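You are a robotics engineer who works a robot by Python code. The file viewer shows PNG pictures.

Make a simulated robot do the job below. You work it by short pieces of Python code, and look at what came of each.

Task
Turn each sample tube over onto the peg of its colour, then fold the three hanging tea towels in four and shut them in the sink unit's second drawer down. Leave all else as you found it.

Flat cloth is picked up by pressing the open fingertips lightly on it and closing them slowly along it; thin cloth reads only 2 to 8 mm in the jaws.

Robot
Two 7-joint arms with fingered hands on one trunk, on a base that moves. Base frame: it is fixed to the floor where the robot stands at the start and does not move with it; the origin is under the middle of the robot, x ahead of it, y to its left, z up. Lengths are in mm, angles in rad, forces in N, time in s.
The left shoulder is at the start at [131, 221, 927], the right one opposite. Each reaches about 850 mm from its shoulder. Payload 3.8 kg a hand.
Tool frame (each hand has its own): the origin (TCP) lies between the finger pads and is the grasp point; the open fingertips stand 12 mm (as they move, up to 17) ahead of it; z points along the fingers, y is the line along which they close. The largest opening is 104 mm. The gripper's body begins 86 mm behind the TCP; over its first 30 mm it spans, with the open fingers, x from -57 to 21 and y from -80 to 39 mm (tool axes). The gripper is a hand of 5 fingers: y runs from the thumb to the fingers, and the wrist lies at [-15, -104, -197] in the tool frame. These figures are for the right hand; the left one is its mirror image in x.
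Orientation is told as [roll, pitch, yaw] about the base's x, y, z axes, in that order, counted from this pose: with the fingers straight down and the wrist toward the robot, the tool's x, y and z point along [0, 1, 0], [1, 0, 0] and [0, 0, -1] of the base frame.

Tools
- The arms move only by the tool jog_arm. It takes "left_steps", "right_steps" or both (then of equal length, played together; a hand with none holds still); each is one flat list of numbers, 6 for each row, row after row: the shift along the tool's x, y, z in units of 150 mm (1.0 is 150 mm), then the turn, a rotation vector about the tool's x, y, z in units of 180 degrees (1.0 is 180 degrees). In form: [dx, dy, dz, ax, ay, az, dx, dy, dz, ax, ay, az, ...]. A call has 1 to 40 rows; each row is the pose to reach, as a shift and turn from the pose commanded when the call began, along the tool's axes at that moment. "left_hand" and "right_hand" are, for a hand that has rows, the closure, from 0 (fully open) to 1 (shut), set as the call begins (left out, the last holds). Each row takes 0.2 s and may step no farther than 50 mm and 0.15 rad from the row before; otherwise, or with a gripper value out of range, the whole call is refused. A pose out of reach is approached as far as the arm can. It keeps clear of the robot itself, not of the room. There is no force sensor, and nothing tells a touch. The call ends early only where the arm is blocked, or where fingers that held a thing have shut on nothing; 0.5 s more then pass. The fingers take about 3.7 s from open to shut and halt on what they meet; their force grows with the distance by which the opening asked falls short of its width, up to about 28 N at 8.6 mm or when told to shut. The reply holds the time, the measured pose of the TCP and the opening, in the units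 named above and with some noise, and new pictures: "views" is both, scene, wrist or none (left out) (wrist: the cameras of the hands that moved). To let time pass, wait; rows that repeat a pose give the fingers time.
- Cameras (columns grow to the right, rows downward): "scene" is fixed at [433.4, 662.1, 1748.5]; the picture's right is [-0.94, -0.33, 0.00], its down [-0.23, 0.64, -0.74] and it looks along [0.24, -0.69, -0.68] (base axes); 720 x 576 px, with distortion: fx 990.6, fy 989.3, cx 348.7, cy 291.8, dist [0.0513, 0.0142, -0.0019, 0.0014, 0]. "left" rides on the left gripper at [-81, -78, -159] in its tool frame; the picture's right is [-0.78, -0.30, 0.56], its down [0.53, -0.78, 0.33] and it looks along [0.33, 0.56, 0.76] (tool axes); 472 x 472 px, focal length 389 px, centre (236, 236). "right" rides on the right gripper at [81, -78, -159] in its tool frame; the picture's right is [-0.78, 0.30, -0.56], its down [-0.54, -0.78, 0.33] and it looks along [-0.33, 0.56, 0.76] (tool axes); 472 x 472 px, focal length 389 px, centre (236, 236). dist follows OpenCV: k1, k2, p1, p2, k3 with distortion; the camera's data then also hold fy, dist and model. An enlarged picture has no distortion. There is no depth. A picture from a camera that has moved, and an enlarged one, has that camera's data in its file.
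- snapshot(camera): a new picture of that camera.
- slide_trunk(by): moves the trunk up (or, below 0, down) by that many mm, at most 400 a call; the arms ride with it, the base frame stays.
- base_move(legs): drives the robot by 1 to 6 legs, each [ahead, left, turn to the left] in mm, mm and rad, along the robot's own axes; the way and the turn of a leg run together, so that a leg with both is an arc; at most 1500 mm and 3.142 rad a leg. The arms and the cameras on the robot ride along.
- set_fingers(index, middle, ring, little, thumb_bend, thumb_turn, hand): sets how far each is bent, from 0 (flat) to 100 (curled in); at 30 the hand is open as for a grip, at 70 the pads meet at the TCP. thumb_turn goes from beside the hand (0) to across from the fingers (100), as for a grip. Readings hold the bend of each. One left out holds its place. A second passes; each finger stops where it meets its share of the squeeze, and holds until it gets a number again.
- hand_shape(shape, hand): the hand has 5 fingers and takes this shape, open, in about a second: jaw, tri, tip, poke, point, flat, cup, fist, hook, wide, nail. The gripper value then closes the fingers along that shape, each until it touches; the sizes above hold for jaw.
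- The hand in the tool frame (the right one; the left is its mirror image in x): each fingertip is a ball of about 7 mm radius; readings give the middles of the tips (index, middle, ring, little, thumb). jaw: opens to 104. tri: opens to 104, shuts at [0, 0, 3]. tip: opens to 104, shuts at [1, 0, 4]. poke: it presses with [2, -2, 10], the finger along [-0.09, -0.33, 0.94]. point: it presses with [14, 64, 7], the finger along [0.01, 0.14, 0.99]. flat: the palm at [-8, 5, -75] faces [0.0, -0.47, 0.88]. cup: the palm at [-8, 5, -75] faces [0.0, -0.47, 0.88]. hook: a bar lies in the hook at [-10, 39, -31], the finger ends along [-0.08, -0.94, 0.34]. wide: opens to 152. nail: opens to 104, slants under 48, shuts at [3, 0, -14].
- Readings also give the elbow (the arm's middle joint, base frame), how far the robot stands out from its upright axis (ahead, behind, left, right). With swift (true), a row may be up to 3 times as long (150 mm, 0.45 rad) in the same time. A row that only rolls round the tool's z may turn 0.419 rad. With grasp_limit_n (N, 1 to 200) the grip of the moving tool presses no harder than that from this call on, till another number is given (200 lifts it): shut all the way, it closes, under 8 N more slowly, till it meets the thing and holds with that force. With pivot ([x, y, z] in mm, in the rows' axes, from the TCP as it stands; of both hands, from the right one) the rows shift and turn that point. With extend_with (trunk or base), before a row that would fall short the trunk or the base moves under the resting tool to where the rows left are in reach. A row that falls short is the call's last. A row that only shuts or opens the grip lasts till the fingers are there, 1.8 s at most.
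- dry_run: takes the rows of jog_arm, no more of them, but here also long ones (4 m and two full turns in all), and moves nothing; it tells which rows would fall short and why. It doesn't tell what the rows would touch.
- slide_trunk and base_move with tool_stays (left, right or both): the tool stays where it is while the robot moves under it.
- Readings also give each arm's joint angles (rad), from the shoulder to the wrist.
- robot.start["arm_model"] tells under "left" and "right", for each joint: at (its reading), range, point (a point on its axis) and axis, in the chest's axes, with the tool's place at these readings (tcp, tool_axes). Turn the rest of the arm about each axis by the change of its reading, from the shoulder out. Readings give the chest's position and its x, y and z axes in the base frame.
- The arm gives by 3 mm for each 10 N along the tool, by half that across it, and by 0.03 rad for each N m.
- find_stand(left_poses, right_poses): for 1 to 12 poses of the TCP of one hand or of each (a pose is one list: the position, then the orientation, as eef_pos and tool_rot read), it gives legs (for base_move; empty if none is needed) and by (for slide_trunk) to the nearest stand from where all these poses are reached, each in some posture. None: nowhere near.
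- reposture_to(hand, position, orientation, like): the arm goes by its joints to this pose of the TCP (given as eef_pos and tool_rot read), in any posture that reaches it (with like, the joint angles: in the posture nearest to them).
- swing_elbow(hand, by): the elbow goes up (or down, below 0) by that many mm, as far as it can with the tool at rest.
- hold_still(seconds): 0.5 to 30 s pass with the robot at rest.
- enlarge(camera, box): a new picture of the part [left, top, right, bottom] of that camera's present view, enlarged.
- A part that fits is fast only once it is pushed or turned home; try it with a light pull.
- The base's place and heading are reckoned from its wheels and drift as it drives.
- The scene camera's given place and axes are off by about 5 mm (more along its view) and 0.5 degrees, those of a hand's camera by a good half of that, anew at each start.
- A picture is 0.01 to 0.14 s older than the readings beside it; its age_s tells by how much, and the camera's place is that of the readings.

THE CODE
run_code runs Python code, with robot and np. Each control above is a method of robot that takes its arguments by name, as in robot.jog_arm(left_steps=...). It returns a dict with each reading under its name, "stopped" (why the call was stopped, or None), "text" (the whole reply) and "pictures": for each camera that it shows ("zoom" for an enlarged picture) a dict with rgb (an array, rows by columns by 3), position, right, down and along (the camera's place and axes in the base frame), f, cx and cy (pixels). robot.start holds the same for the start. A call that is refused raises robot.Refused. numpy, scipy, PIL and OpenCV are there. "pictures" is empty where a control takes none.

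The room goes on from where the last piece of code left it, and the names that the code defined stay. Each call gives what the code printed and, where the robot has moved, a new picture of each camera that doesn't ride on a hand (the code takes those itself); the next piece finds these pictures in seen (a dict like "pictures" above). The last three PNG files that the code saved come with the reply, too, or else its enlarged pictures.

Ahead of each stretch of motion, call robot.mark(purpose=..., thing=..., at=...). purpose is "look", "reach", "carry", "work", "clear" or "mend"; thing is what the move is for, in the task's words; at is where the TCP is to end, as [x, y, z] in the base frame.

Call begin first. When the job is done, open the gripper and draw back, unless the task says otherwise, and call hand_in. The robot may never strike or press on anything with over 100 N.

Request:
begin()

```text
The code runs in /workdir/runs/start0.
time: 0.0
left_eef_pos: [492.1, -75.5, 1127.6]
left_tool_rot: [0.0, 0.007, -0.005]
left_finger_gap: 103.7
left_shape: jaw
left_bend: [30.0, 30.0, 30.0, 30.0, 30.0, 97.0]
left_fingertips: [[-5.9, 58.4, 3.2], [10.9, 58.7, 4.0], [27.9, 59.6, 0.6], [43.2, 56.4, -19.1], [-0.3, -58.6, 1.9]]
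left_joint angles: [2.82, 0.051, -1.281, 1.154, -1.532, 1.906, -2.011]
left_elbow: [328.0, 207.9, 1143.8]
right_eef_pos: [385.6, -405.9, 769.4]
right_tool_rot: [0.002, 0.0, -0.007]
right_finger_gap: 103.7
right_shape: jaw
right_bend: [30.0, 30.0, 30.0, 30.0, 30.0, 97.0]
right_fingertips: [[6.3, 57.9, 2.2], [-11.1, 59.7, 3.6], [-28.4, 58.9, -0.1], [-43.3, 56.8, -18.7], [0.2, -59.2, 2.1]]
right_joint angles: [-0.115, 0.721, 1.131, 2.505, 1.253, -1.677, 0.133]
right_elbow: [33.9, -434.0, 749.0]
trunk travel left (down, up): [-42.0, 414.0]
robot x, y, heading: [-2.3, 1.7, -0.001]
stands out: [570.0, 320.0, 290.0, 500.0]
chest position: [94.8, -0.0, 943.4]
chest axes: [[0.903, 0.0001, -0.4297], [0.0, 1.0, 0.0001], [0.4297, -0.0001, 0.903]]
at 0 s; pictures: scene
```

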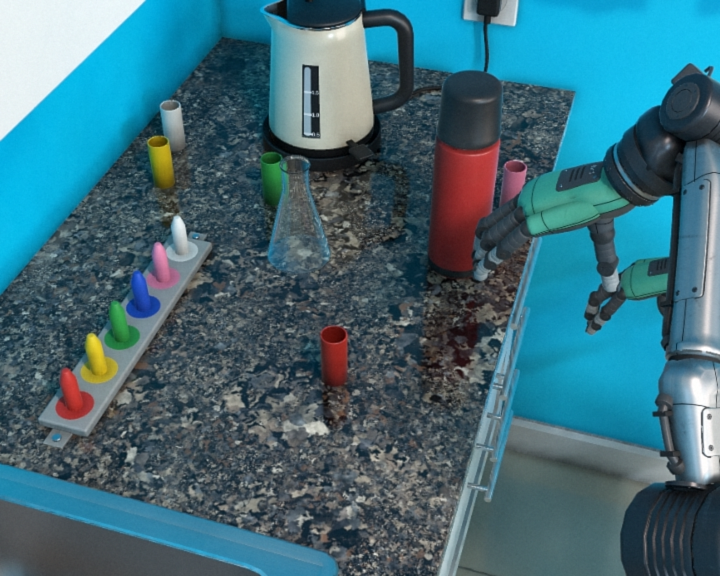

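```python
import json
print(robot.start.keys())
print(robot.start["arm_model"])
print(robot.start["text"] if "text" in robot.start else "")
from PIL import Image
def save(p,name):
    Image.fromarray(np.asarray(p["rgb"]).astype(np.uint8)).save(name)
for c in ["left","right"]:
    r=robot.snapshot(camera=c)
    p=r["pictures"][c]
    save(p,f"{c}.png")
    print({k:v for k,v in p.items() if k!="rgb"})
r=robot.snapshot(camera="scene")
print({k:v for k,v in r["pictures"]["scene"].items() if k!="rgb"})
print(r["text"])
```

```text
dict_keys(['stopped', 'text', 'time', 'left_eef_pos', 'left_tool_rot', 'left_finger_gap', 'left_shape', 'left_bend', 'left_fingertips', 'left_joint angles', 'left_elbow', 'right_eef_pos', 'right_tool_rot', 'right_finger_gap', 'right_shape', 'right_bend', 'right_fingertips', 'right_joint angles', 'right_elbow', 'trunk travel left (down, up)', 'robot x, y, heading', 'stands out', 'chest position', 'chest axes', 'pictures', 'arm_model'])
{'left': {'at': [2.82063, 0.05114, -1.28177, 1.15454, -1.53275, 1.90642, -2.01149], 'range': [[-1.15192, 2.96706], [-0.40143, 2.56563], [-2.56563, 2.56563], [0.03491, 2.51327], [-2.86234, 2.86234], [-2.00713, 2.00713], [-3.00197, 3.00197]], 'point': [[39.6, 152.2, 0.1], [39.6, 221.2, 0.1], [67.2, 225.7, 83.2], [124.0, 207.9, 280.9], [124.5, 131.0, 358.3], [100.8, -59.6, 471.6], [149.4, -59.8, 445.8]], 'axis': [[0.0, -1.0, 0.0001], [-0.949, 0.0001, 0.3152], [-0.3148, -0.0513, -0.9478], [0.9142, -0.2847, -0.2883], [0.106, 0.8548, -0.5081], [0.4256, 0.4228, 0.8001], [-0.8835, 0.0028, 0.4685]], 'slides': [False, False, False, False, False, False, False], 'tcp': [278.9, -75.1, 337.1], 'tool_axes': [[0.0044, 1.0, 0.0023], [0.9058, -0.0049, 0.4237], [0.4237, 0.0002, -0.9058]]}, 'right': {'at': [-0.11502, 0.72117, 1.13132, 2.50455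, 1.25315, -1.67796, 0.13299], 'range': [[-1.15192, 2.96706], [-0.40143, 2.56563], [-2.56563, 2.56563], [0.03491, 2.51327], [-2.86234, 2.86234], [-2.00713, 2.00713], [-3.00197, 3.00197]], 'point': [[39.6, -152.0, 0.2], [39.6, -221.0, 0.2], [32.1, -278.8, -65.2], [29.0, -433.9, -201.6], [77.1, -448.4, -104.8], [157.7, -420.2, 101.2], [206.4, -420.4, 75.8]], 'axis': [[0.0, -1.0, 0.0001], [-0.9934, 0.0001, 0.1145], [-0.0861, -0.6603, -0.7461], [-0.8668, -0.3195, 0.3828], [0.3613, 0.1265, 0.9238], [0.0556, -0.9919, 0.1141], [0.8868, -0.0034, -0.4622]], 'slides': [False, False, False, False, False, False, False], 'tcp': [336.9, -405.8, -31.9], 'tool_axes': [[0.0057, 1.0, 0.0035], [0.9028, -0.0067, 0.43], [0.4301, 0.0007, -0.9028]]}}
time: 0.0
left_eef_pos: [492.1, -75.5, 1127.6]
left_tool_rot: [0.0, 0.007, -0.005]
left_finger_gap: 103.7
left_shape: jaw
left_bend: [30.0, 30.0, 30.0, 30.0, 30.0, 97.0]
left_fingertips: [[-5.9, 58.4, 3.2], [10.9, 58.7, 4.0], [27.9, 59.6, 0.6], [43.2, 56.4, -19.1], [-0.3, -58.6, 1.9]]
left_joint angles: [2.82, 0.051, -1.281, 1.154, -1.532, 1.906, -2.011]
left_elbow: [328.0, 207.9, 1143.8]
right_eef_pos: [385.6, -405.9, 769.4]
right_tool_rot: [0.002, 0.0, -0.007]
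right_finger_gap: 103.7
right_shape: jaw
right_bend: [30.0, 30.0, 30.0, 30.0, 30.0, 97.0]
right_fingertips: [[6.3, 57.9, 2.2], [-11.1, 59.7, 3.6], [-28.4, 58.9, -0.1], [-43.3, 56.8, -18.7], [0.2, -59.2, 2.1]]
right_joint angles: [-0.115, 0.721, 1.131, 2.505, 1.253, -1.677, 0.133]
right_elbow: [33.9, -434.0, 749.0]
trunk travel left (down, up): [-42.0, 414.0]
robot x, y, heading: [-2.3, 1.7, -0.001]
stands out: [570.0, 320.0, 290.0, 500.0]
chest position: [94.8, -0.0, 943.4]
chest axes: [[0.903, 0.0001, -0.4297], [0.0, 1.0, 0.0001], [0.4297, -0.0001, 0.903]]
{'position': array([ 415. , -156.3, 1287.6]), 'right': array([-0.3042, -0.7742, -0.5551]), 'down': array([-0.7762,  0.5393, -0.3268]), 'along': array([ 0.5523,  0.3314, -0.765 ]), 'f': 389.4, 'cx': 236.0, 'cy': 236.0, 'age_s': 0.026}
{'position': array([ 307.6, -325.1,  929.1]), 'right': array([ 0.2903, -0.7788,  0.5561]), 'down': array([-0.7807, -0.5288, -0.3329]), 'along': array([ 0.5533, -0.3375, -0.7616]), 'f': 389.4, 'cx': 236.0, 'cy': 236.0, 'age_s': 0.051}
{'position': array([ 433.4,  662.1, 1748.5]), 'right': array([-0.9431, -0.3324,  0.    ]), 'down': array([-0.2253,  0.6391, -0.7354]), 'along': array([ 0.2444, -0.6935, -0.6777]), 'f': 990.6, 'cx': 348.7, 'cy': 291.8, 'fy': 989.3, 'dist': array([ 0.0513,  0.0142, -0.0019,  0.0014,  0.    ]), 'model': 'radial', 'age_s': 0.024}
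taken
at 0 s; pictures: left.png, right.png
```

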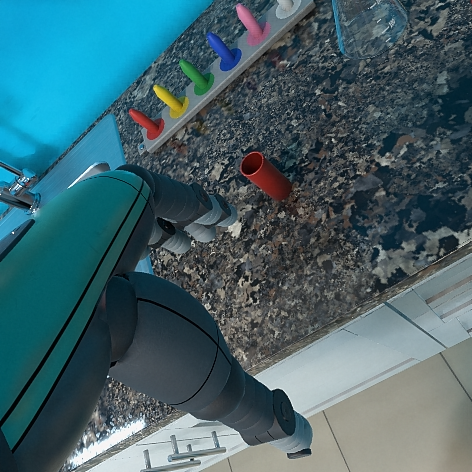

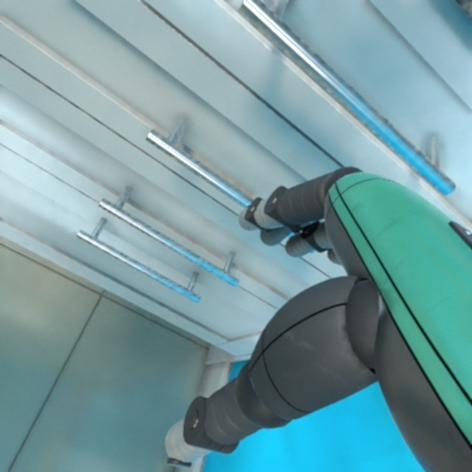

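```python
def zoom(cam,box,name):
    r=robot.enlarge(camera=cam,box=box)
    p=r["pictures"]["zoom"]
    save(p,name)
    print(name,p["rgb"].shape,{k:v for k,v in p.items() if k!="rgb"})
    return p
z1=zoom("scene",[20,190,260,470],"z1.png")
z2=zoom("scene",[120,60,360,300],"z2.png")
z3=zoom("scene",[380,40,620,300],"z3.png")
```

```text
z1.png (579, 720, 3) {'position': array([ 433.4,  662.1, 1748.5]), 'right': array([-0.9431, -0.3324,  0.    ]), 'down': array([-0.2253,  0.6391, -0.7354]), 'along': array([ 0.2444, -0.6935, -0.6777]), 'f': 2046.2, 'cx': 767.2, 'cy': 210.2, 'age_s': 0.024}
z2.png (579, 720, 3) {'position': array([ 433.4,  662.1, 1748.5]), 'right': array([-0.9431, -0.3324,  0.    ]), 'down': array([-0.2253,  0.6391, -0.7354]), 'along': array([ 0.2444, -0.6935, -0.6777]), 'f': 2393.4, 'cx': 622.0, 'cy': 558.5, 'age_s': 0.024}
z3.png (579, 720, 3) {'position': array([ 433.4,  662.1, 1748.5]), 'right': array([-0.9431, -0.3324,  0.    ]), 'down': array([-0.2253,  0.6391, -0.7354]), 'along': array([ 0.2444, -0.6935, -0.6777]), 'f': 2211.2, 'cx': 23.8, 'cy': 560.0, 'age_s': 0.024}
at 0 s; pictures: z1.png, z2.png, z3.png
```

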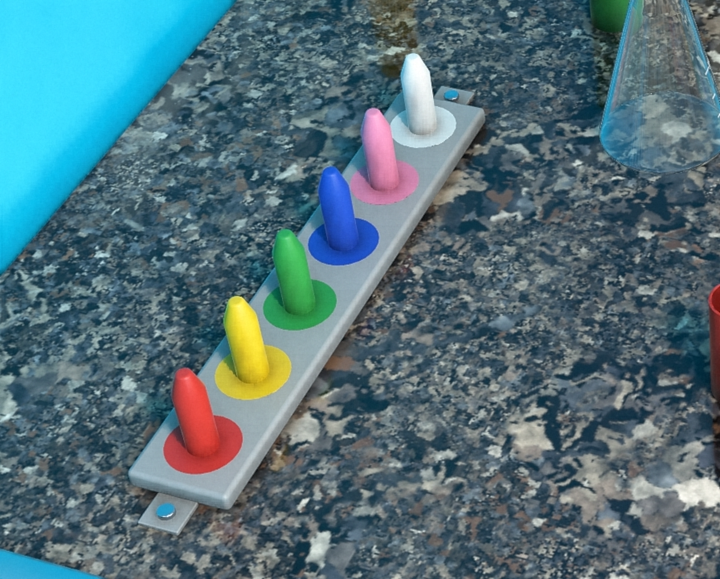

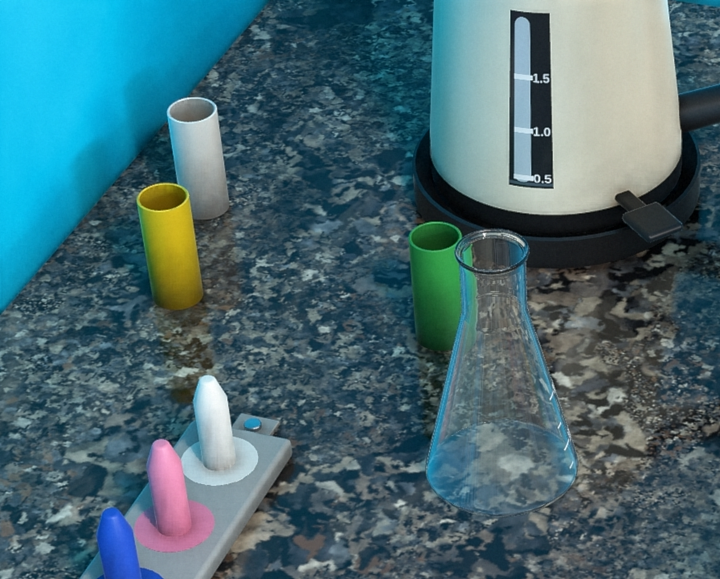

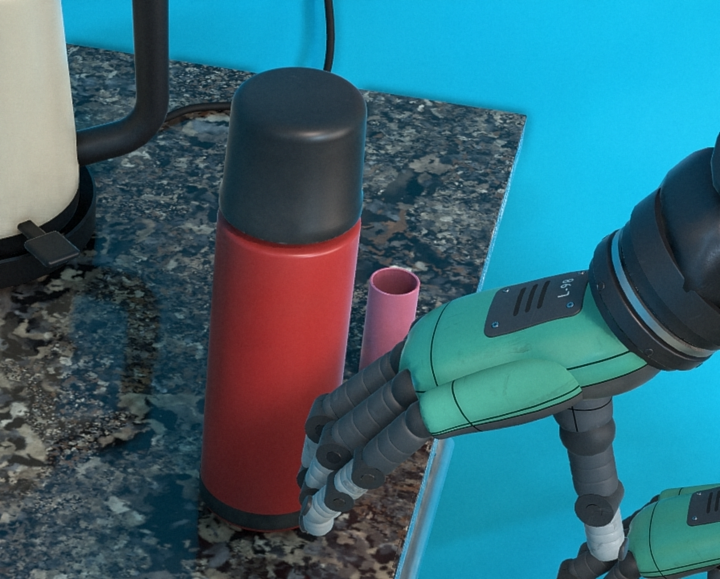

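```python
zl1=zoom("left",[110,0,330,170],"zl1.png")
zl2=zoom("left",[215,130,315,220],"zl2.png")
z4=zoom("scene",[280,305,390,405],"z4.png")
```

```text
zl1.png (472, 472, 3) {'position': array([ 415. , -156.3, 1287.6]), 'right': array([-0.3042, -0.7742, -0.5551]), 'down': array([-0.7762,  0.5393, -0.3268]), 'along': array([ 0.5523,  0.3314, -0.765 ]), 'f': 835.5, 'cx': 270.3, 'cy': 506.3, 'age_s': 0.026}
zl2.png (472, 472, 3) {'position': array([ 415. , -156.3, 1287.6]), 'right': array([-0.3042, -0.7742, -0.5551]), 'down': array([-0.7762,  0.5393, -0.3268]), 'along': array([ 0.5523,  0.3314, -0.765 ]), 'f': 1838.1, 'cx': 99.1, 'cy': 523.9, 'age_s': 0.026}
z4.png (579, 720, 3) {'position': array([ 433.4,  662.1, 1748.5]), 'right': array([-0.9431, -0.3324,  0.    ]), 'down': array([-0.2253,  0.6391, -0.7354]), 'along': array([ 0.2444, -0.6935, -0.6777]), 'f': 5722.0, 'cx': 439.1, 'cy': -76.3, 'age_s': 0.024}
at 0 s; pictures: zl1.png, zl2.png, z4.png
```

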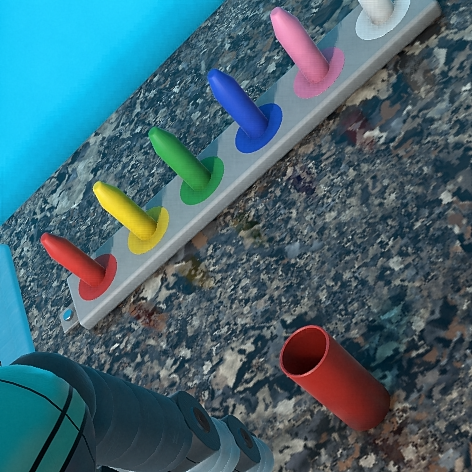

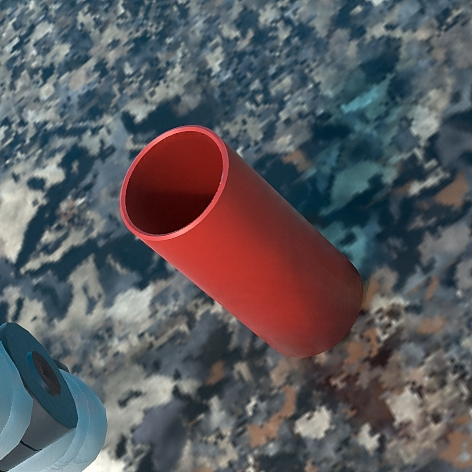

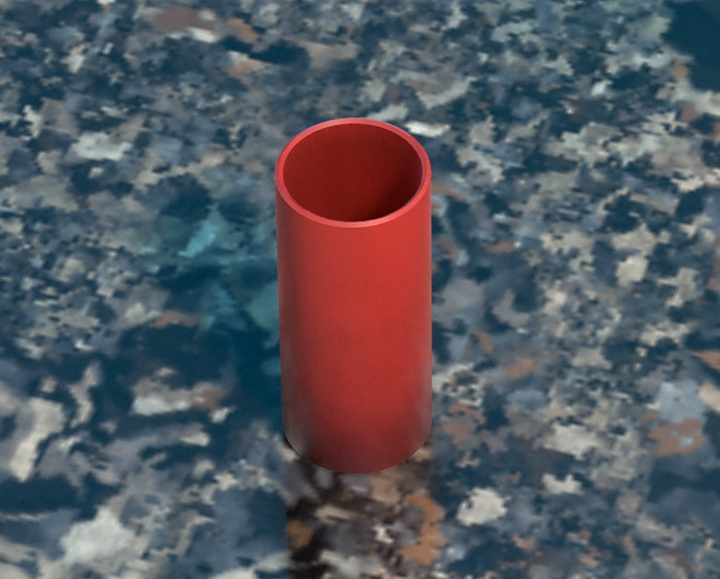

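```python
import cv2
from scipy.spatial.transform import Rotation as Rot
np.set_printoptions(precision=1,suppress=True,linewidth=160)
def ray(p,u,v):
    f=p["f"]; fy=p.get("fy",f)
    if "dist" in p and p["dist"] is not None:
        K=np.array([[f,0,p["cx"]],[0,fy,p["cy"]],[0,0,1]])
        x,y=cv2.undistortPoints(np.array([[[u,v]]],float),K,np.array(p["dist"]))[0,0]
    else:
        x=(u-p["cx"])/f;y=(v-p["cy"])/fy
    d=x*np.array(p["right"])+y*np.array(p["down"])+np.array(p["along"])
    return np.array(p["position"],float),d/np.linalg.norm(d)
def proj(p,X):
    X=np.atleast_2d(np.array(X,float))-np.array(p["position"])
    x=X@np.array(p["right"]);y=X@np.array(p["down"]);z=X@np.array(p["along"])
    x=x/z;y=y/z
    if "dist" in p and p["dist"] is not None:
        k1,k2,p1,p2,k3=p["dist"];r2=x*x+y*y
        s=1+k1*r2+k2*r2*r2+k3*r2**3
        x,y=x*s+2*p1*x*y+p2*(r2+2*x*x), y*s+p1*(r2+2*y*y)+2*p2*x*y
    return np.squeeze(np.stack([p["cx"]+p["f"]*x,p["cy"]+p.get("fy",p["f"])*y],-1))
def tri(*obs):
    A=np.zeros((3,3));b=np.zeros(3);rs=[]
    for p,u,v in obs:
        o,d=ray(p,u,v);M=np.eye(3)-np.outer(d,d);A+=M;b+=M@o;rs.append((o,M))
    X=np.linalg.solve(A,b)
    return X,[round(float(np.linalg.norm(M@(X-o))),1) for o,M in rs]
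def onz(p,u,v,z):
    o,d=ray(p,u,v);return o+d*(z-o[2])/d[2]
def onplane(p,u,v,ax,val):
    o,d=ray(p,u,v);return o+d*(val-o[ax])/d[ax]
print("red top",tri((z4,353.5,172),(zl2,174.5,182)))
tips={"red":((184,372),(45,237)),"yellow":((236,300),(97,186)),"green":((285,233),(154,131)),"blue":((330,170),(213,73)),"pink":((373,111),(277,11))}
for k,(a,b) in tips.items(): print(k,tri((z1,*a),(zl1,*b)))
disc={"red":((203,444),(97.5,277)),"yellow":((253,372),(148,230)),"green":((300,304),(201,181)),"blue":((343,241),(259,128)),"pink":((384,182),(319,73)),"white":((423,126),(383,13))}
for k,(a,b) in disc.items(): print(k,tri((z1,*a),(zl1,*b)))
print("screw",tri((z1,166,511),(zl1,68,314)))
```

```text
red top (array([710.5, -68. , 968.3]), [3.9, 3.9])
red (array([965.2,  74.6, 965.7]), [4.6, 4.6])
yellow (array([966.7,  18.9, 965.8]), [4.7, 4.7])
green (array([968.7, -38. , 964.9]), [5.0, 5.0])
blue (array([970.5, -94.1, 965. ]), [5.1, 5.1])
pink (array([ 972.1, -150.8,  964.6]), [5.3, 5.3])
red (array([965.8,  75.4, 909.5]), [4.9, 4.9])
yellow (array([967.4,  19.2, 909.3]), [5.2, 5.2])
green (array([968.5, -36.7, 909.7]), [5.1, 5.1])
blue (array([971.2, -93.8, 908.4]), [5.4, 5.4])
pink (array([ 972.6, -149.9,  908.1]), [5.4, 5.4])
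white (array([ 974. , -206.6,  908.3]), [5.9, 5.9])
screw (array([964.9, 117.3, 902.2]), [5.3, 5.3])
at 0 s; pictures: none, as the robot has not moved
```

```python
S0=robot.snapshot(camera="scene")["pictures"]["scene"]
L0=robot.snapshot(camera="left")["pictures"]["left"]
R0=robot.snapshot(camera="right")["pictures"]["right"]
ZT=970;ZC=900
print("red",onz(z4,353.5,172,ZT), "bottom",onz(z4,357,420,ZC))
print("white",onz(z2,192.5,110,ZT),onz(z2,205,205,ZC))
print("yellow",onz(z2,163,197,ZT),onz(z2,178,294,ZC))
print("green",onz(z2,436,236,ZT),onz(z2,441,336,ZC))
print("pink",onz(z3,394,281,ZT))
print("flask base",onz(z2,502,466,ZC+5), "flask top",[onz(z2,492,251,z) for z in (1030,1040,1050)])
print("thermos base",onz(z3,268,487,ZC),[onz(z3,298,102,z) for z in (1150,1170,1190)])
print("kettle base",onz(S0,322,140,ZC+10))
for n,(u,v) in {"front edge":(575,92),"fe2":(520,300),"fe3":(440,574),"back corner":(222,38),"back":(0,295),"sink corner":(335,555),"sink b":(0,465)}.items(): print(n,onz(S0,u,v,ZC))
print("left cam edge",onz(L0,470,228,ZC),onz(L0,180,412,ZC))
zl3=zoom("left",[60,380,300,472],"zl3.png")
zl4=zoom("left",[0,100,160,300],"zl4.png")
z5=zoom("scene",[400,260,600,576],"z5.png")
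```

```text
red [706.3 -62.8 970. ] bottom [706.2 -62.6 900. ]
white [1090.7 -424.6  970. ] [1092.4 -426.3  900. ]
yellow [1064.4 -335.8  970. ] [1065.4 -337.2  900. ]
green [ 901.7 -352.1  970. ] [ 902.2 -351.3  900. ]
pink [ 586.4 -442.3  970. ]
flask base [ 823.7 -249.3  905. ] flask top [array([ 833.3, -271.2, 1030. ]), array([ 827.7, -258.2, 1040. ]), array([ 822.1, -245.2, 1050. ])]
thermos base [ 625.2 -313.5  900. ] [array([ 631.7, -325.7, 1150. ]), array([ 625.1, -292.7, 1170. ]), array([ 618.5, -259.7, 1190. ])]
kettle base [ 884.9 -498.9  910. ]
front edge [ 554.4 -773.5  900. ]
fe2 [ 532.4 -263.   900. ]
fe3 [523.2 143.2 900. ]
back corner [1164.1 -747.6  900. ]
back [1149.3  -55.   900. ]
sink corner [625.6 157.4 900. ]
sink b [996.9 171.6 900. ]
left cam edge [ 551.8 -207.7  900. ] [529.1 163.2 900. ]
zl3.png (472, 472, 3) {'position': array([ 415. , -156.3, 1287.6]), 'right': array([-0.3, -0.8, -0.6]), 'down': array([-0.8,  0.5, -0.3]), 'along': array([ 0.6,  0.3, -0.8]), 'f': 765.9, 'cx': 346.1, 'cy': 7.9, 'age_s': 0.026}
zl4.png (472, 472, 3) {'position': array([ 415. , -156.3, 1287.6]), 'right': array([-0.3, -0.8, -0.6]), 'down': array([-0.8,  0.5, -0.3]), 'along': array([ 0.6,  0.3, -0.8]), 'f': 919.1, 'cx': 557.0, 'cy': 321.0, 'age_s': 0.026}
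z5.png (579, 720, 3) {'position': array([ 433.4,  662.1, 1748.5]), 'right': array([-0.9, -0.3,  0. ]), 'down': array([-0.2,  0.6, -0.7]), 'along': array([ 0.2, -0.7, -0.7]), 'f': 1816.2, 'cx': 83.9, 'cy': 58.2, 'age_s': 0.024}
at 0 s; pictures: zl3.png, zl4.png, z5.png
```

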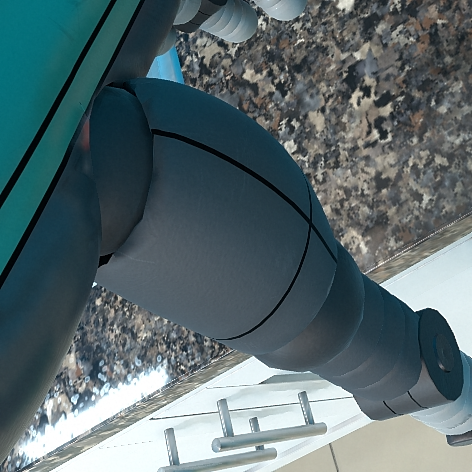

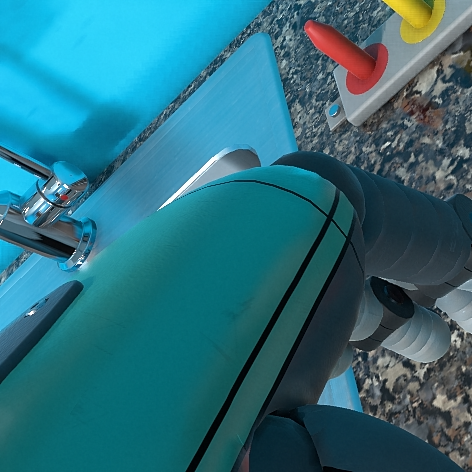

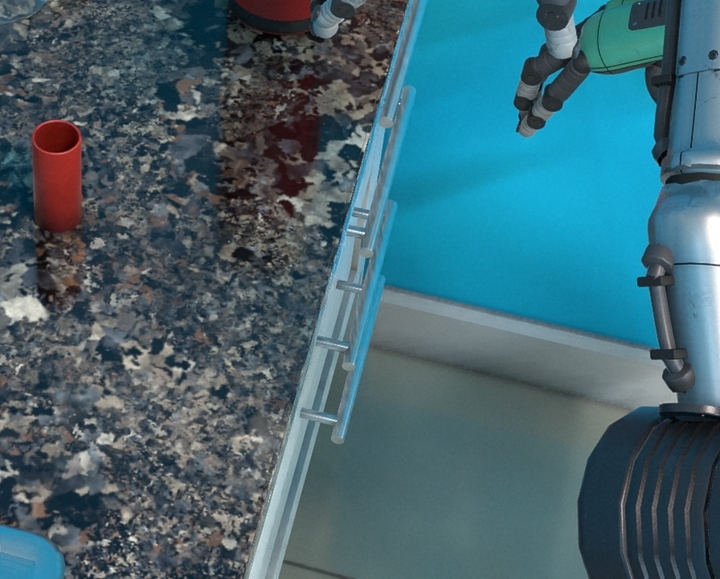

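```python
np.set_printoptions(precision=2,suppress=True,linewidth=160)
RB=np.array([[0,1,0],[1,0,0],[0,0,-1]],float).T
def rpy2R(r): return Rot.from_euler("xyz",r).as_matrix()@RB
def R2rpy(R): return Rot.from_matrix(R@RB.T).as_euler("xyz")
def Rx(a): return Rot.from_rotvec([a,0,0]).as_matrix()
def Ry(a): return Rot.from_rotvec([0,a,0]).as_matrix()
def Rz(a): return Rot.from_rotvec([0,0,a]).as_matrix()
def pose(p,R): return [float(x) for x in p]+[float(x) for x in R2rpy(R)]
def fs(l=None,r=None):
    kw={}
    if l: kw["left_poses"]=l
    if r: kw["right_poses"]=r
    try:
        o=robot.find_stand(**kw)
        return {k:v for k,v in o.items() if k in("legs","by")} or o["text"]
    except robot.Refused as e: return "REF "+str(e)
o=robot.find_stand(right_poses=[pose([1091,-425,960],RB)]); print(o["text"][-600:]); print(o.keys())
for nm,p in {"white":[1091,-425,960],"yellow":[1064,-336,960],"green":[902,-352,960],"pink":[586,-442,960],"peg":[970,-100,1030]}.items():
    print(nm,"down",fs(r=[pose(p,RB)]))
    for th in (30,45,60):
        R=Rz(-0.6)@Rx(np.radians(th))@RB
        print(nm,th,fs(r=[pose(p,R)]))
```

```text
legs: [[225.0, -375.0, 0.0], [0.0, 0.0, 1.047]]
by: 100.0
dict_keys(['stopped', 'text', 'legs', 'by', 'pictures'])
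white down {'legs': [[225.0, -375.0, 0.0], [0.0, 0.0, 1.047]], 'by': 100.0}
white 30 {'legs': [[225.0, -300.0, 0.0], [0.0, 0.0, 1.047]], 'by': 100.0}
white 45 {'legs': [[225.0, -300.0, 0.0], [0.0, 0.0, 0.524]], 'by': 0.0}
white 60 {'legs': [[225.0, -225.0, 0.0], [0.0, 0.0, 0.524]], 'by': 0.0}
yellow down {'legs': [[225.0, -300.0, 0.0], [0.0, 0.0, 1.047]], 'by': 100.0}
yellow 30 {'legs': [[225.0, -225.0, 0.0], [0.0, 0.0, 0.524]], 'by': 0.0}
yellow 45 {'legs': [[225.0, -150.0, 0.0], [0.0, 0.0, 0.524]], 'by': 0.0}
yellow 60 {'legs': [[225.0, -150.0, 0.0], [0.0, 0.0, 0.262]], 'by': 0.0}
green down {'legs': [[225.0, -150.0, 0.0]], 'by': 0.0}
green 30 {'legs': [[225.0, 0.0, 0.0]], 'by': 0.0}
green 45 {'legs': [[150.0, -75.0, 0.0]], 'by': 0.0}
green 60 {'legs': [[150.0, -75.0, 0.0]], 'by': 0.0}
pink down {'legs': [], 'by': 0.0}
pink 30 {'legs': [], 'by': 0.0}
pink 45 {'legs': [], 'by': 0.0}
pink 60 {'legs': [], 'by': 0.0}
peg down {'legs': [[225.0, 0.0, 0.0], [0.0, 0.0, 0.524]], 'by': 100.0}
peg 30 {'legs': [[225.0, 0.0, 0.0], [0.0, 0.0, 0.262]], 'by': 0.0}
peg 45 {'legs': [[225.0, 75.0, 0.0]], 'by': 0.0}
peg 60 {'legs': [[225.0, 0.0, 0.0]], 'by': 0.0}
at 0 s; pictures: scene
```

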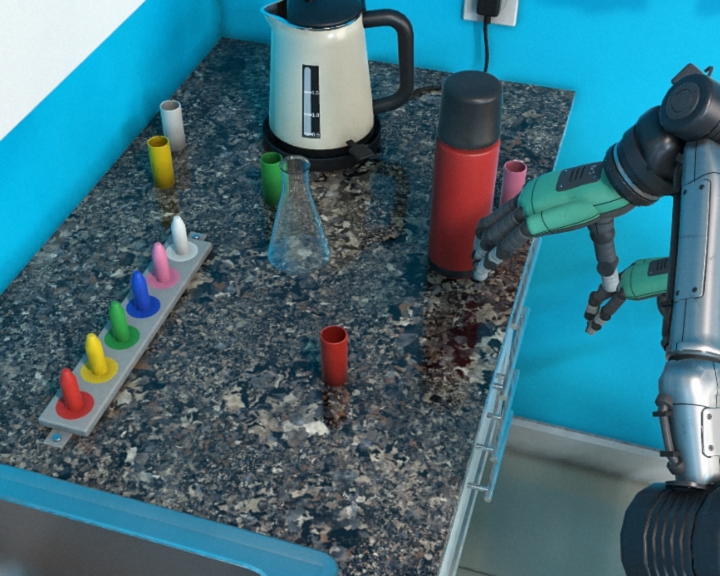

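```python
AM=robot.start["arm_model"]
def fk_chest(hand,q):
    m=AM[hand];R=np.eye(3);t=np.zeros(3);pts=[];axs=[]
    for i in range(7):
        a=np.array(m["axis"][i]);a=a/np.linalg.norm(a);p=np.array(m["point"][i])
        pts.append(R@p+t);axs.append(R@a)
        Ri=Rot.from_rotvec(a*(q[i]-m["at"][i])).as_matrix()
        t=t+R@(p-Ri@p);R=R@Ri
    T=np.array(m["tool_axes"]).T
    U,_,Vt=np.linalg.svd(T);T=U@Vt
    return R@np.array(m["tcp"])+t,R@T,np.array(pts),np.array(axs)
ST={"r":robot.start}
def chest(r=None):
    r=r or ST["r"]
    C=np.array(r["chest axes"]).T;U,_,Vt=np.linalg.svd(C)
    return np.array(r["chest position"]),U@Vt
def fk(hand,q,ch=None):
    c,C=ch or chest()
    p,R,pts,axs=fk_chest(hand,q)
    return C@p+c,C@R,pts@C.T+c,axs@C.T
def brief(r):
    ST["r"]=r
    for k in ["time","stopped","left_eef_pos","left_tool_rot","left_finger_gap","left_elbow","left_joint angles","right_eef_pos","right_tool_rot","right_finger_gap","right_elbow","right_joint angles","robot x, y, heading","chest position","trunk travel left (down, up)"]:
        if k in r: print(k,r[k],end="; " )
    print()
d=robot.dry_run(right_steps=[0,0,-1.5,0,0,0]); print(d["text"][-700:], d.keys())
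robot.mark(purpose="reach",thing="red sample tube",at=[385,-406,919])
r=robot.slide_trunk(by=150); brief(r); print(r["chest axes"], r["stands out"])
L1=robot.snapshot(camera="left")["pictures"]["left"]; save(L1,"left.png")
R1=robot.snapshot(camera="right")["pictures"]["right"]; save(R1,"right.png")
for h in("left","right"): print(fk(h,r[h+"_joint angles"])[0])
```

```text
every row is in reach
right fingertips at the last pose, as now bent (base frame): [[443.0, -400.0, 992.0], [444.0, -417.0, 991.0], [444.0, -434.0, 995.0], [442.0, -449.0, 1014.0], [326.0, -406.0, 993.0]] dict_keys(['stopped', 'text', 'every row is in reach', 'right fingertips at the last pose, as now bent (base frame)', 'pictures'])
time 2.4; stopped None; left_eef_pos [493.9, -75.5, 1276.1]; left_tool_rot [0.002, 0.007, -0.007]; left_finger_gap 103.7; left_elbow [280.0, 200.9, 1307.0]; left_joint angles [2.464, 0.031, -1.365, 1.066, -1.607, 1.785, -2.108]; right_eef_pos [386.5, -405.7, 918.3]; right_tool_rot [0.004, 0.002, -0.004]; right_finger_gap 103.7; right_elbow [23.1, -433.9, 913.1]; right_joint angles [-0.12, 0.745, 0.754, 2.346, 1.011, -1.641, 0.122]; robot x, y, heading [-2.2, 1.7, -0.001]; chest position [24.0, -0.2, 1117.8]; trunk travel left (down, up) [-192.0, 264.0]; 
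[[0.9831, 0.0001, -0.1829], [0.0, 1.0, 0.0003], [0.1829, -0.0002, 0.9831]] [570.0, 320.0, 290.0, 500.0]
[ 493.8   -75.5  1275.75]
[ 386.27 -405.46  918.59]
at 2 s; pictures: scene, left.png, right.png
```

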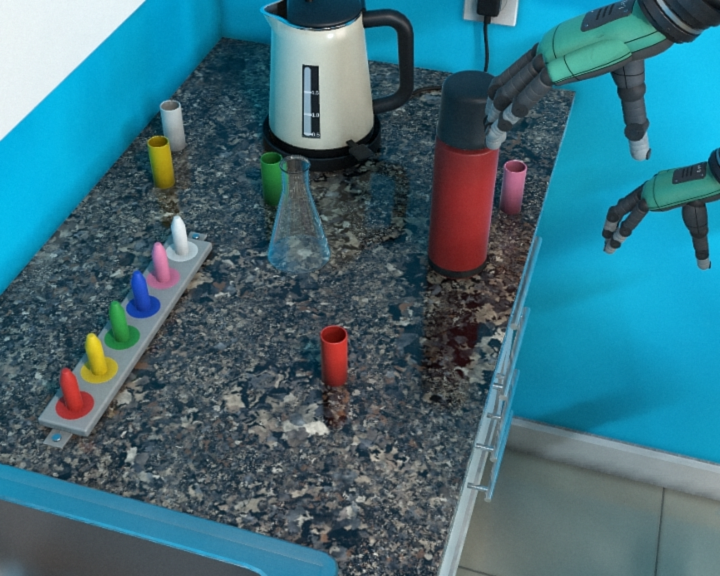

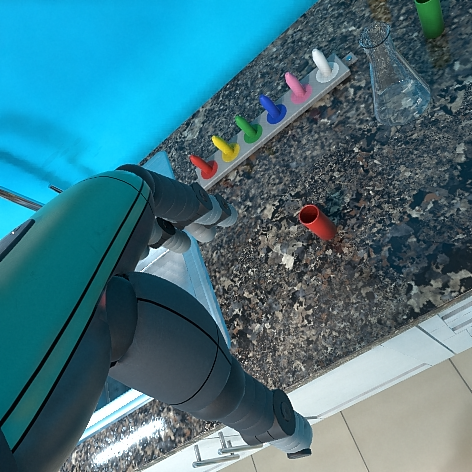

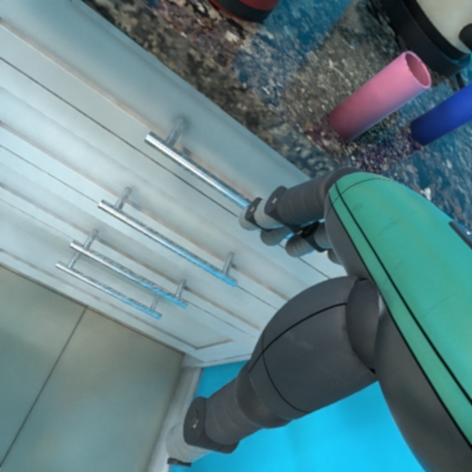

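```python
print("h1 end",tri((R0,245,2),(R1,150,136)))
print("h2 end",tri((R0,150,136),(R1,102,205)))
print("h3 end",tri((R0,102,205),(R1,73,244)),tri((R0,236,283),(R1,185,305)))
print("h4 end",tri((R0,81,234),(R1,59,264)),tri((R0,198,299),(R1,160,317)))
zr=zoom("right",[310,0,472,162],"zr.png")
zk=zoom("scene",[240,0,440,180],"zk.png")
zl=zoom("left",[292,0,472,150],"zl.png")
S1=robot.snapshot(camera="scene")["pictures"]["scene"]
```

```text
h1 end (array([ 546.45, -334.1 ,  801.75]), [0.2, 0.2])
h2 end (array([ 541.1 , -335.57,  658.59]), [0.4, 0.4])
h3 end (array([ 549.52, -336.98,  494.53]), [1.0, 1.0]) (array([ 542.08, -528.83,  520.69]), [0.9, 0.9])
h4 end (array([ 544.23, -337.5 ,  403.68]), [0.9, 0.9]) (array([ 544.82, -531.96,  411.21]), [0.3, 0.3])
zr.png (472, 472, 3) {'position': array([ 308.7, -325.7, 1078.4]), 'right': array([ 0.29, -0.78,  0.55]), 'down': array([-0.78, -0.53, -0.33]), 'along': array([ 0.55, -0.33, -0.76]), 'f': 1134.6, 'cx': -215.6, 'cy': 687.6, 'age_s': 0.03}
zk.png (579, 720, 3) {'position': array([ 433.4,  662.1, 1748.5]), 'right': array([-0.94, -0.33,  0.  ]), 'down': array([-0.23,  0.64, -0.74]), 'along': array([ 0.24, -0.69, -0.68]), 'f': 3207.5, 'cx': 388.2, 'cy': 940.1, 'age_s': 0.037}
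zl.png (472, 472, 3) {'position': array([ 416.8, -156.6, 1436.2]), 'right': array([-0.31, -0.77, -0.56]), 'down': array([-0.78,  0.54, -0.33]), 'along': array([ 0.55,  0.33, -0.76]), 'f': 1021.2, 'cx': -146.8, 'cy': 618.8, 'age_s': 0.039}
at 2 s; pictures: zr.png, zk.png, zl.png
```

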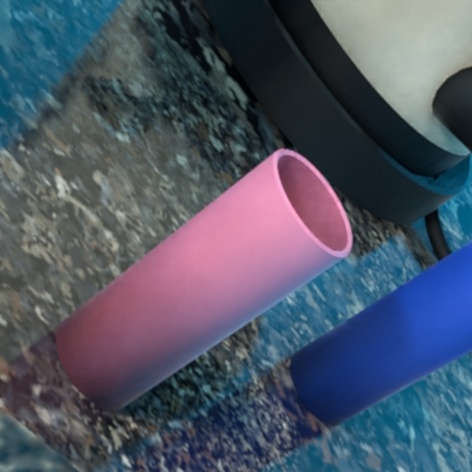

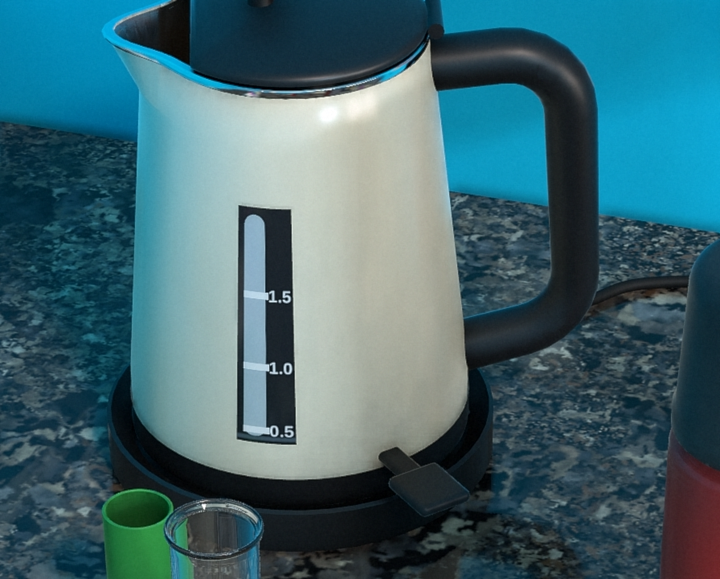

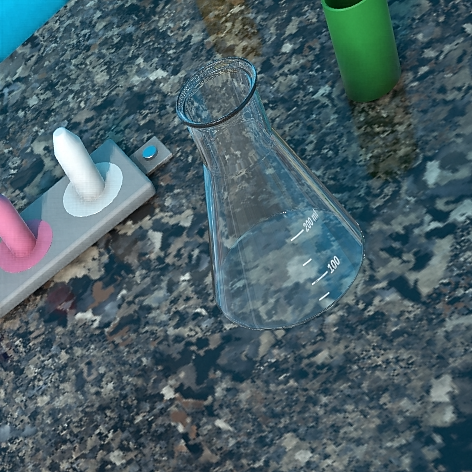

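```python
print("pink top",tri((zr,315,203),(z3,394,281)),onz(zr,315,203,970),onz(zr,93,366,900))
print("blue bottom",onz(zr,322,385,900))
print("flask top",tri((zl,217,93),(z2,492,251)))
print("white tip",tri((zl,60,131),(z1,413,58)))
print("screw2",tri((zl,150,152),(z1,452,95)))
print("green bottom",onz(zl,372,80,900))
print("kettle base",onz(zk,301,415,920),onz(zk,110,415,920),onz(zk,493,415,920))
for z in (1080,1100,1120): print("kettle top",z,onz(zk,290,28,z),"spout",onz(zk,104,32,z),"handle",onz(zk,580,70,z))
print("right edge",onz(R1,100,0,900),onz(R1,300,160,900))
print("left edge",onz(L1,470,293,900),onz(L1,290,385,900))
zf=zoom("scene",[460,0,720,290],"zf.png")
```

```text
pink top (array([ 587.05, -450.01,  973.49]), [7.3, 7.3]) [ 613.84 -466.46  970.  ] [ 601.86 -461.5   900.  ]
blue bottom [ 696.91 -568.07  900.  ]
flask top (array([ 832.98, -265.67, 1038.42]), [4.3, 4.3])
white tip (array([ 976.78, -209.28,  960.17]), [5.8, 5.8])
screw2 (array([ 977.92, -251.74,  896.56]), [5.4, 5.4])
green bottom [ 911.35 -368.96  900.  ]
kettle base [ 889.68 -510.97  920.  ] [ 973.16 -481.55  920.  ] [ 805.75 -540.55  920.  ]
kettle top 1080 [ 914.67 -572.04 1080.  ] spout [ 991.2  -541.05 1080.  ] handle [ 781.66 -577.51 1080.  ]
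kettle top 1100 [ 900.27 -535.12 1100.  ] spout [ 974.51 -505.06 1100.  ] handle [ 771.24 -540.42 1100.  ]
kettle top 1120 [ 885.87 -498.2  1120.  ] spout [ 957.82 -469.06 1120.  ] handle [ 760.82 -503.33 1120.  ]
right edge [ 526.69 -264.26  900.  ] [ 529.55 -430.75  900.  ]
left edge [ 536.55 -181.77  900.  ] [535.49  82.71 900.  ]
zf.png (579, 720, 3) {'position': array([ 433.4,  662.1, 1748.5]), 'right': array([-0.94, -0.33,  0.  ]), 'down': array([-0.23,  0.64, -0.74]), 'along': array([ 0.24, -0.69, -0.68]), 'f': 1985.7, 'cx': -24.7, 'cy': 581.4, 'age_s': 0.037}
at 2 s; pictures: zf.png
```

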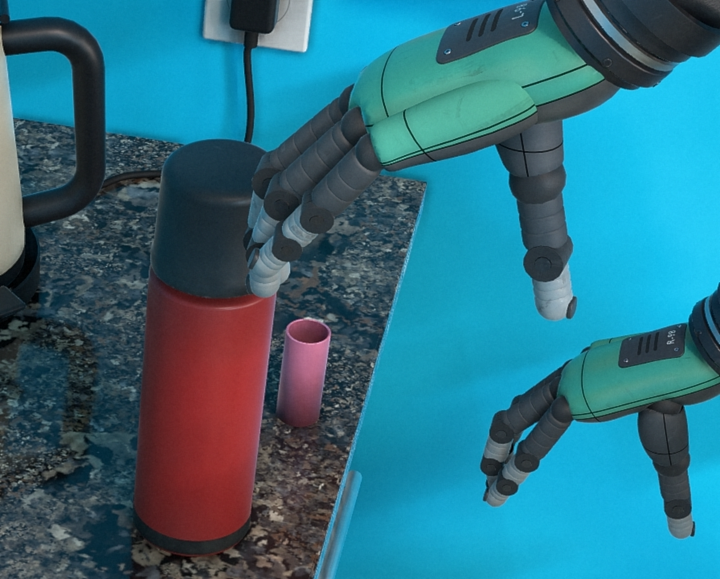

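```python
from PIL import ImageDraw
def tool(r,h): return np.array(r[h+"_eef_pos"],float),rpy2R(r[h+"_tool_rot"])
def tipsW(r,h):
    p,R=tool(r,h); return np.array(r[h+"_fingertips"])@R.T+p
def draw(p,pts,name,rad=3,scale=1):
    im=Image.fromarray(np.asarray(p["rgb"]).astype(np.uint8))
    if scale!=1: im=im.resize((int(im.width*scale),int(im.height*scale)),Image.BICUBIC)
    d=ImageDraw.Draw(im)
    for u,v in np.atleast_2d(proj(p,pts)):
        u=(u+.5)*scale-.5;v=(v+.5)*scale-.5
        d.ellipse([u-rad,v-rad,u+rad,v+rad],outline=(255,0,0))
    im.save(name)
r1=ST["r"]
za=zoom("scene",[470,80,670,180],"za.png")
zb=zoom("scene",[590,180,720,290],"zb.png")
draw(za,tipsW(r1,"left"),"a.png");draw(zb,tipsW(r1,"right"),"b.png")
print(proj(za,tipsW(r1,"left")),proj(zb,tipsW(r1,"right")))
def rect(p,x0,x1,y0,y1,z,res=1.0):
    xs=np.arange(x1,x0,-res);ys=np.arange(y1,y0,-res)
    X,Y=np.meshgrid(xs,ys,indexing="ij")
    P=np.stack([X.ravel(),Y.ravel(),np.full(X.size,z)],1)
    uv=proj(p,P).reshape(X.shape+(2,)).astype(np.float32)
    behind=((P-np.array(p["position"]))@np.array(p["along"])<1).reshape(X.shape)
    uv[behind]=-10
    return cv2.remap(np.asarray(p["rgb"]).astype(np.uint8),uv[...,0],uv[...,1],cv2.INTER_CUBIC)
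ims=[rect(p,500,1180,-780,200,900,1.5) for p in (S1,L1,L0,R1)]
Image.fromarray(np.vstack([np.hstack(ims[:2]),np.hstack(ims[2:])])).save("c.png")
```

```text
za.png (579, 720, 3) {'position': array([ 433.4,  662.1, 1748.5]), 'right': array([-0.94, -0.33,  0.  ]), 'down': array([-0.23,  0.64, -0.74]), 'along': array([ 0.24, -0.69, -0.68]), 'f': 3602.1, 'cx': -439.1, 'cy': 874.4, 'age_s': 0.037}
zb.png (579, 720, 3) {'position': array([ 433.4,  662.1, 1748.5]), 'right': array([-0.94, -0.33,  0.  ]), 'down': array([-0.23,  0.64, -0.74]), 'along': array([ 0.24, -0.69, -0.68]), 'f': 5220.7, 'cx': -1237.8, 'cy': 586.3, 'age_s': 0.037}
[[122.27 242.72]
 [104.38 281.72]
 [ 84.97 306.61]
 [ 90.7  271.43]
 [613.17 341.46]] [[134.39 310.61]
 [136.81 272.09]
 [152.99 220.99]
 [183.36 130.59]
 [619.94 397.38]]
at 2 s; pictures: a.png, b.png, c.png
```

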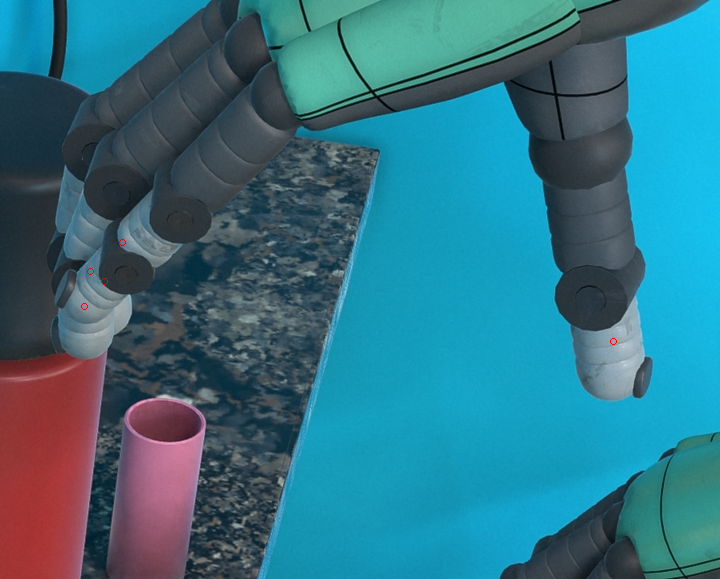

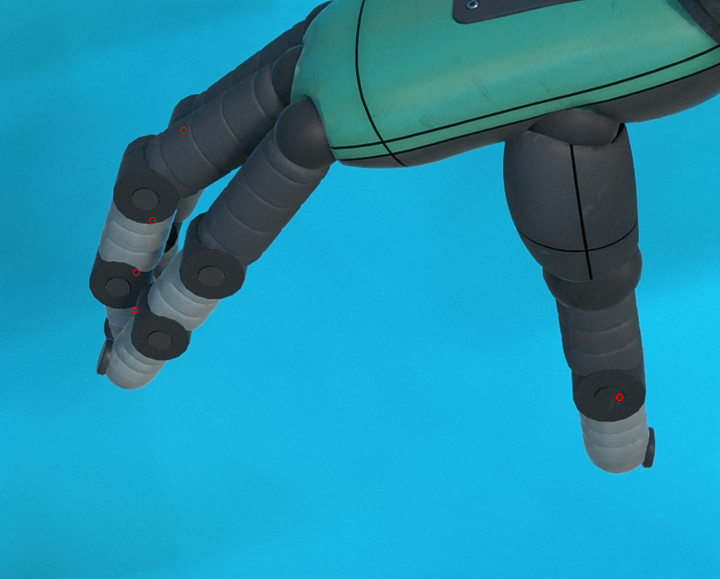

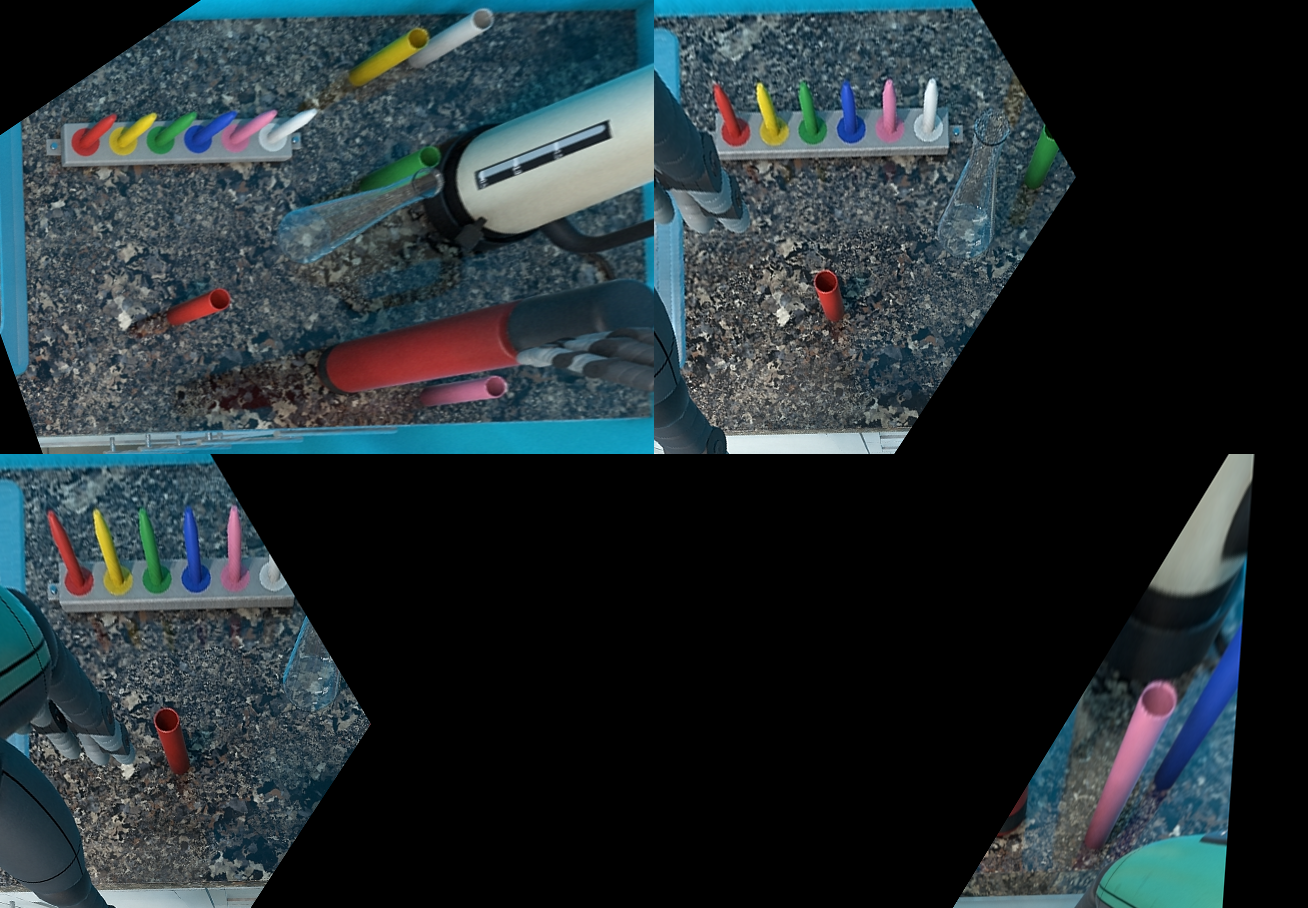

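```python
from scipy.optimize import least_squares
def camR(p): 
    M=np.array([p["right"],p["down"],p["along"]],float).T
    U,_,Vt=np.linalg.svd(M);return U@Vt
def corr(p,c,e=None):
    q=dict(p);R=camR(p)
    pos=np.array(p["position"])+R@c[:3];R=R@Rot.from_rotvec(c[3:6]*1e-3).as_matrix()
    if e is not None:
        pos=pos+e[:3];R=Rot.from_rotvec(e[3:6]*1e-3).as_matrix()@R
    q["position"]=pos;q["right"],q["down"],q["along"]=R.T
    return q
def gray(a):
    g=cv2.cvtColor(a,cv2.COLOR_RGB2GRAY).astype(np.float32)
    return cv2.GaussianBlur(g,(0,0),1.0)-cv2.GaussianBlur(g,(0,0),8)
def texmatch(pa,pb,box,z=900,win=25,srch=30,step=40,thr=0.55):
    x0,x1,y0,y1=box
    A=rect(pa,x0,x1,y0,y1,z);B=rect(pb,x0,x1,y0,y1,z)
    ga,gb=gray(A),gray(B);out=[]
    for i in range(win+srch,A.shape[0]-win-srch,step):
        for j in range(win+srch,A.shape[1]-win-srch,step):
            if (A[i-win:i+win,j-win:j+win].sum(2)==0).any() or (B[i-win:i+win,j-win:j+win].sum(2)==0).any(): continue
            m=cv2.matchTemplate(gb[i-win-srch:i+win+srch,j-win-srch:j+win+srch],ga[i-win:i+win,j-win:j+win],cv2.TM_CCOEFF_NORMED)
            k,l=np.unravel_index(m.argmax(),m.shape)
            if m[k,l]<thr or k in(0,2*srch) or l in (0,2*srch): continue
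            dk=0.5*(m[k-1,l]-m[k+1,l])/(m[k-1,l]-2*m[k,l]+m[k+1,l]);dl=0.5*(m[k,l-1]-m[k,l+1])/(m[k,l-1]-2*m[k,l]+m[k,l+1])
            Pa=np.array([x1-i,y1-j,z]);Pb=np.array([x1-(i+k+dk-srch),y1-(j+l+dl-srch),z])
            out.append((proj(pa,Pa),proj(pb,Pb),Pa,Pb-Pa,m[k,l]))
    return out
m1=texmatch(S1,L1,(490,1190,-500,220));m0=texmatch(S1,L0,(490,1190,-500,220));m2=texmatch(S1,R1,(480,900,-650,-200),step=20,win=18)
for m in (m1,m0,m2):
    print(len(m))
    for o in m[::max(1,len(m)//12)]: print(o[2],o[3],round(float(o[4]),2))
```

```text
111
[1135 -115  900] [ 12.71 -14.07   0.  ] 0.89
[1095 -235  900] [ 12.49 -16.48   0.  ] 0.9
[1055 -275  900] [ 11.65 -16.73   0.  ] 0.94
[ 935 -115  900] [  9.56 -11.04   0.  ] 0.72
[ 895 -155  900] [  8.61 -11.73   0.  ] 0.96
[ 855 -195  900] [  7.96 -12.05   0.  ] 0.95
[ 815 -235  900] [  7.07 -11.83   0.  ] 0.83
[ 775 -155  900] [  6.92 -10.24   0.  ] 0.95
[ 735 -155  900] [ 5.87 -9.73  0.  ] 0.75
[ 695 -115  900] [ 5.66 -8.41  0.  ] 0.67
[655 -75 900] [ 5.41 -7.    0.  ] 0.96
[615 -75 900] [ 4.67 -6.48  0.  ] 0.92
[575 -75 900] [ 4.35 -5.94  0.  ] 0.94
87
[1095  -35  900] [ 14.57 -10.48   0.  ] 0.9
[935  85 900] [11.93 -5.95  0.  ] 0.61
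[895  85 900] [10.9  -5.66  0.  ] 0.82
[ 895 -195  900] [ 10.59 -12.02   0.  ] 0.94
[ 855 -115  900] [ 9.97 -9.28  0.  ] 0.94
[815 -75 900] [ 9.27 -7.63  0.  ] 0.92
[775 -75 900] [ 8.75 -7.5   0.  ] 0.74
[735 165 900] [ 8.48 -2.75  0.  ] 0.57
[695 125 900] [ 8.17 -2.82  0.  ] 0.72
[ 695 -195  900] [ 6.74 -8.92  0.  ] 0.94
[ 655 -115  900] [ 6.38 -6.44  0.  ] 0.94
[615 -75 900] [ 5.75 -5.1   0.  ] 0.95
[575 -75 900] [ 5.26 -4.61  0.  ] 0.93
45
[ 852 -548  900] [ -7.32 -17.24   0.  ] 0.67
[ 832 -548  900] [ -8.82 -12.2    0.  ] 0.56
[ 812 -548  900] [-25.74  -4.11   0.  ] 0.55
[ 792 -488  900] [ 26.5  -23.25   0.  ] 0.69
[ 772 -488  900] [ 25.33 -22.57   0.  ] 0.62
[ 712 -448  900] [ 21.61 -19.59   0.  ] 0.68
[ 672 -568  900] [-29.2   -5.19   0.  ] 0.57
[ 612 -588  900] [ 17.05 -29.15   0.  ] 0.63
[ 592 -388  900] [ 15.13 -13.49   0.  ] 0.66
[ 572 -368  900] [ 14.31 -11.96   0.  ] 0.89
[ 572 -428  900] [ 13.9  -15.78   0.  ] 0.85
[ 552 -328  900] [13.75 -8.73  0.  ] 0.62
[ 552 -388  900] [-25.24  25.83   0.  ] 0.6
[ 532 -308  900] [-24.9    5.01   0.  ] 0.6
[ 532 -368  900] [-25.04  11.93   0.  ] 0.74
at 2 s; pictures: none, as the robot has not moved
```

```python
outs=[]
for h,boxes in (("left",[[255,392,335,472],[165,175,245,255]]),("right",[[145,392,225,472],[230,175,310,255]])):
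    for b in boxes:
        p=robot.enlarge(camera=h,box=b)["pictures"]["zoom"]
        draw(p,tipsW(r1,h),"t.png"); outs.append(np.array(Image.open("t.png")))
        print(h,proj(p,tipsW(r1,h)).round(0).tolist(), p["f"])
Image.fromarray(np.vstack([np.hstack(outs[:2]),np.hstack(outs[2:])])).save("c.png")
import os; os.remove("t.png")
```

```text
left [[-195.0, -1034.0], [-319.0, -942.0], [-466.0, -870.0], [-710.0, -825.0], [194.0, 256.0]] 2297.7
left [[336.0, 246.0], [212.0, 339.0], [65.0, 410.0], [-179.0, 455.0], [725.0, 1537.0]] 2297.7
right [[617.0, -1050.0], [746.0, -963.0], [893.0, -878.0], [1129.0, -841.0], [222.0, 247.0]] 2297.7
right [[115.0, 230.0], [244.0, 317.0], [392.0, 402.0], [627.0, 439.0], [-280.0, 1527.0]] 2297.7
at 2 s; pictures: c.png
```

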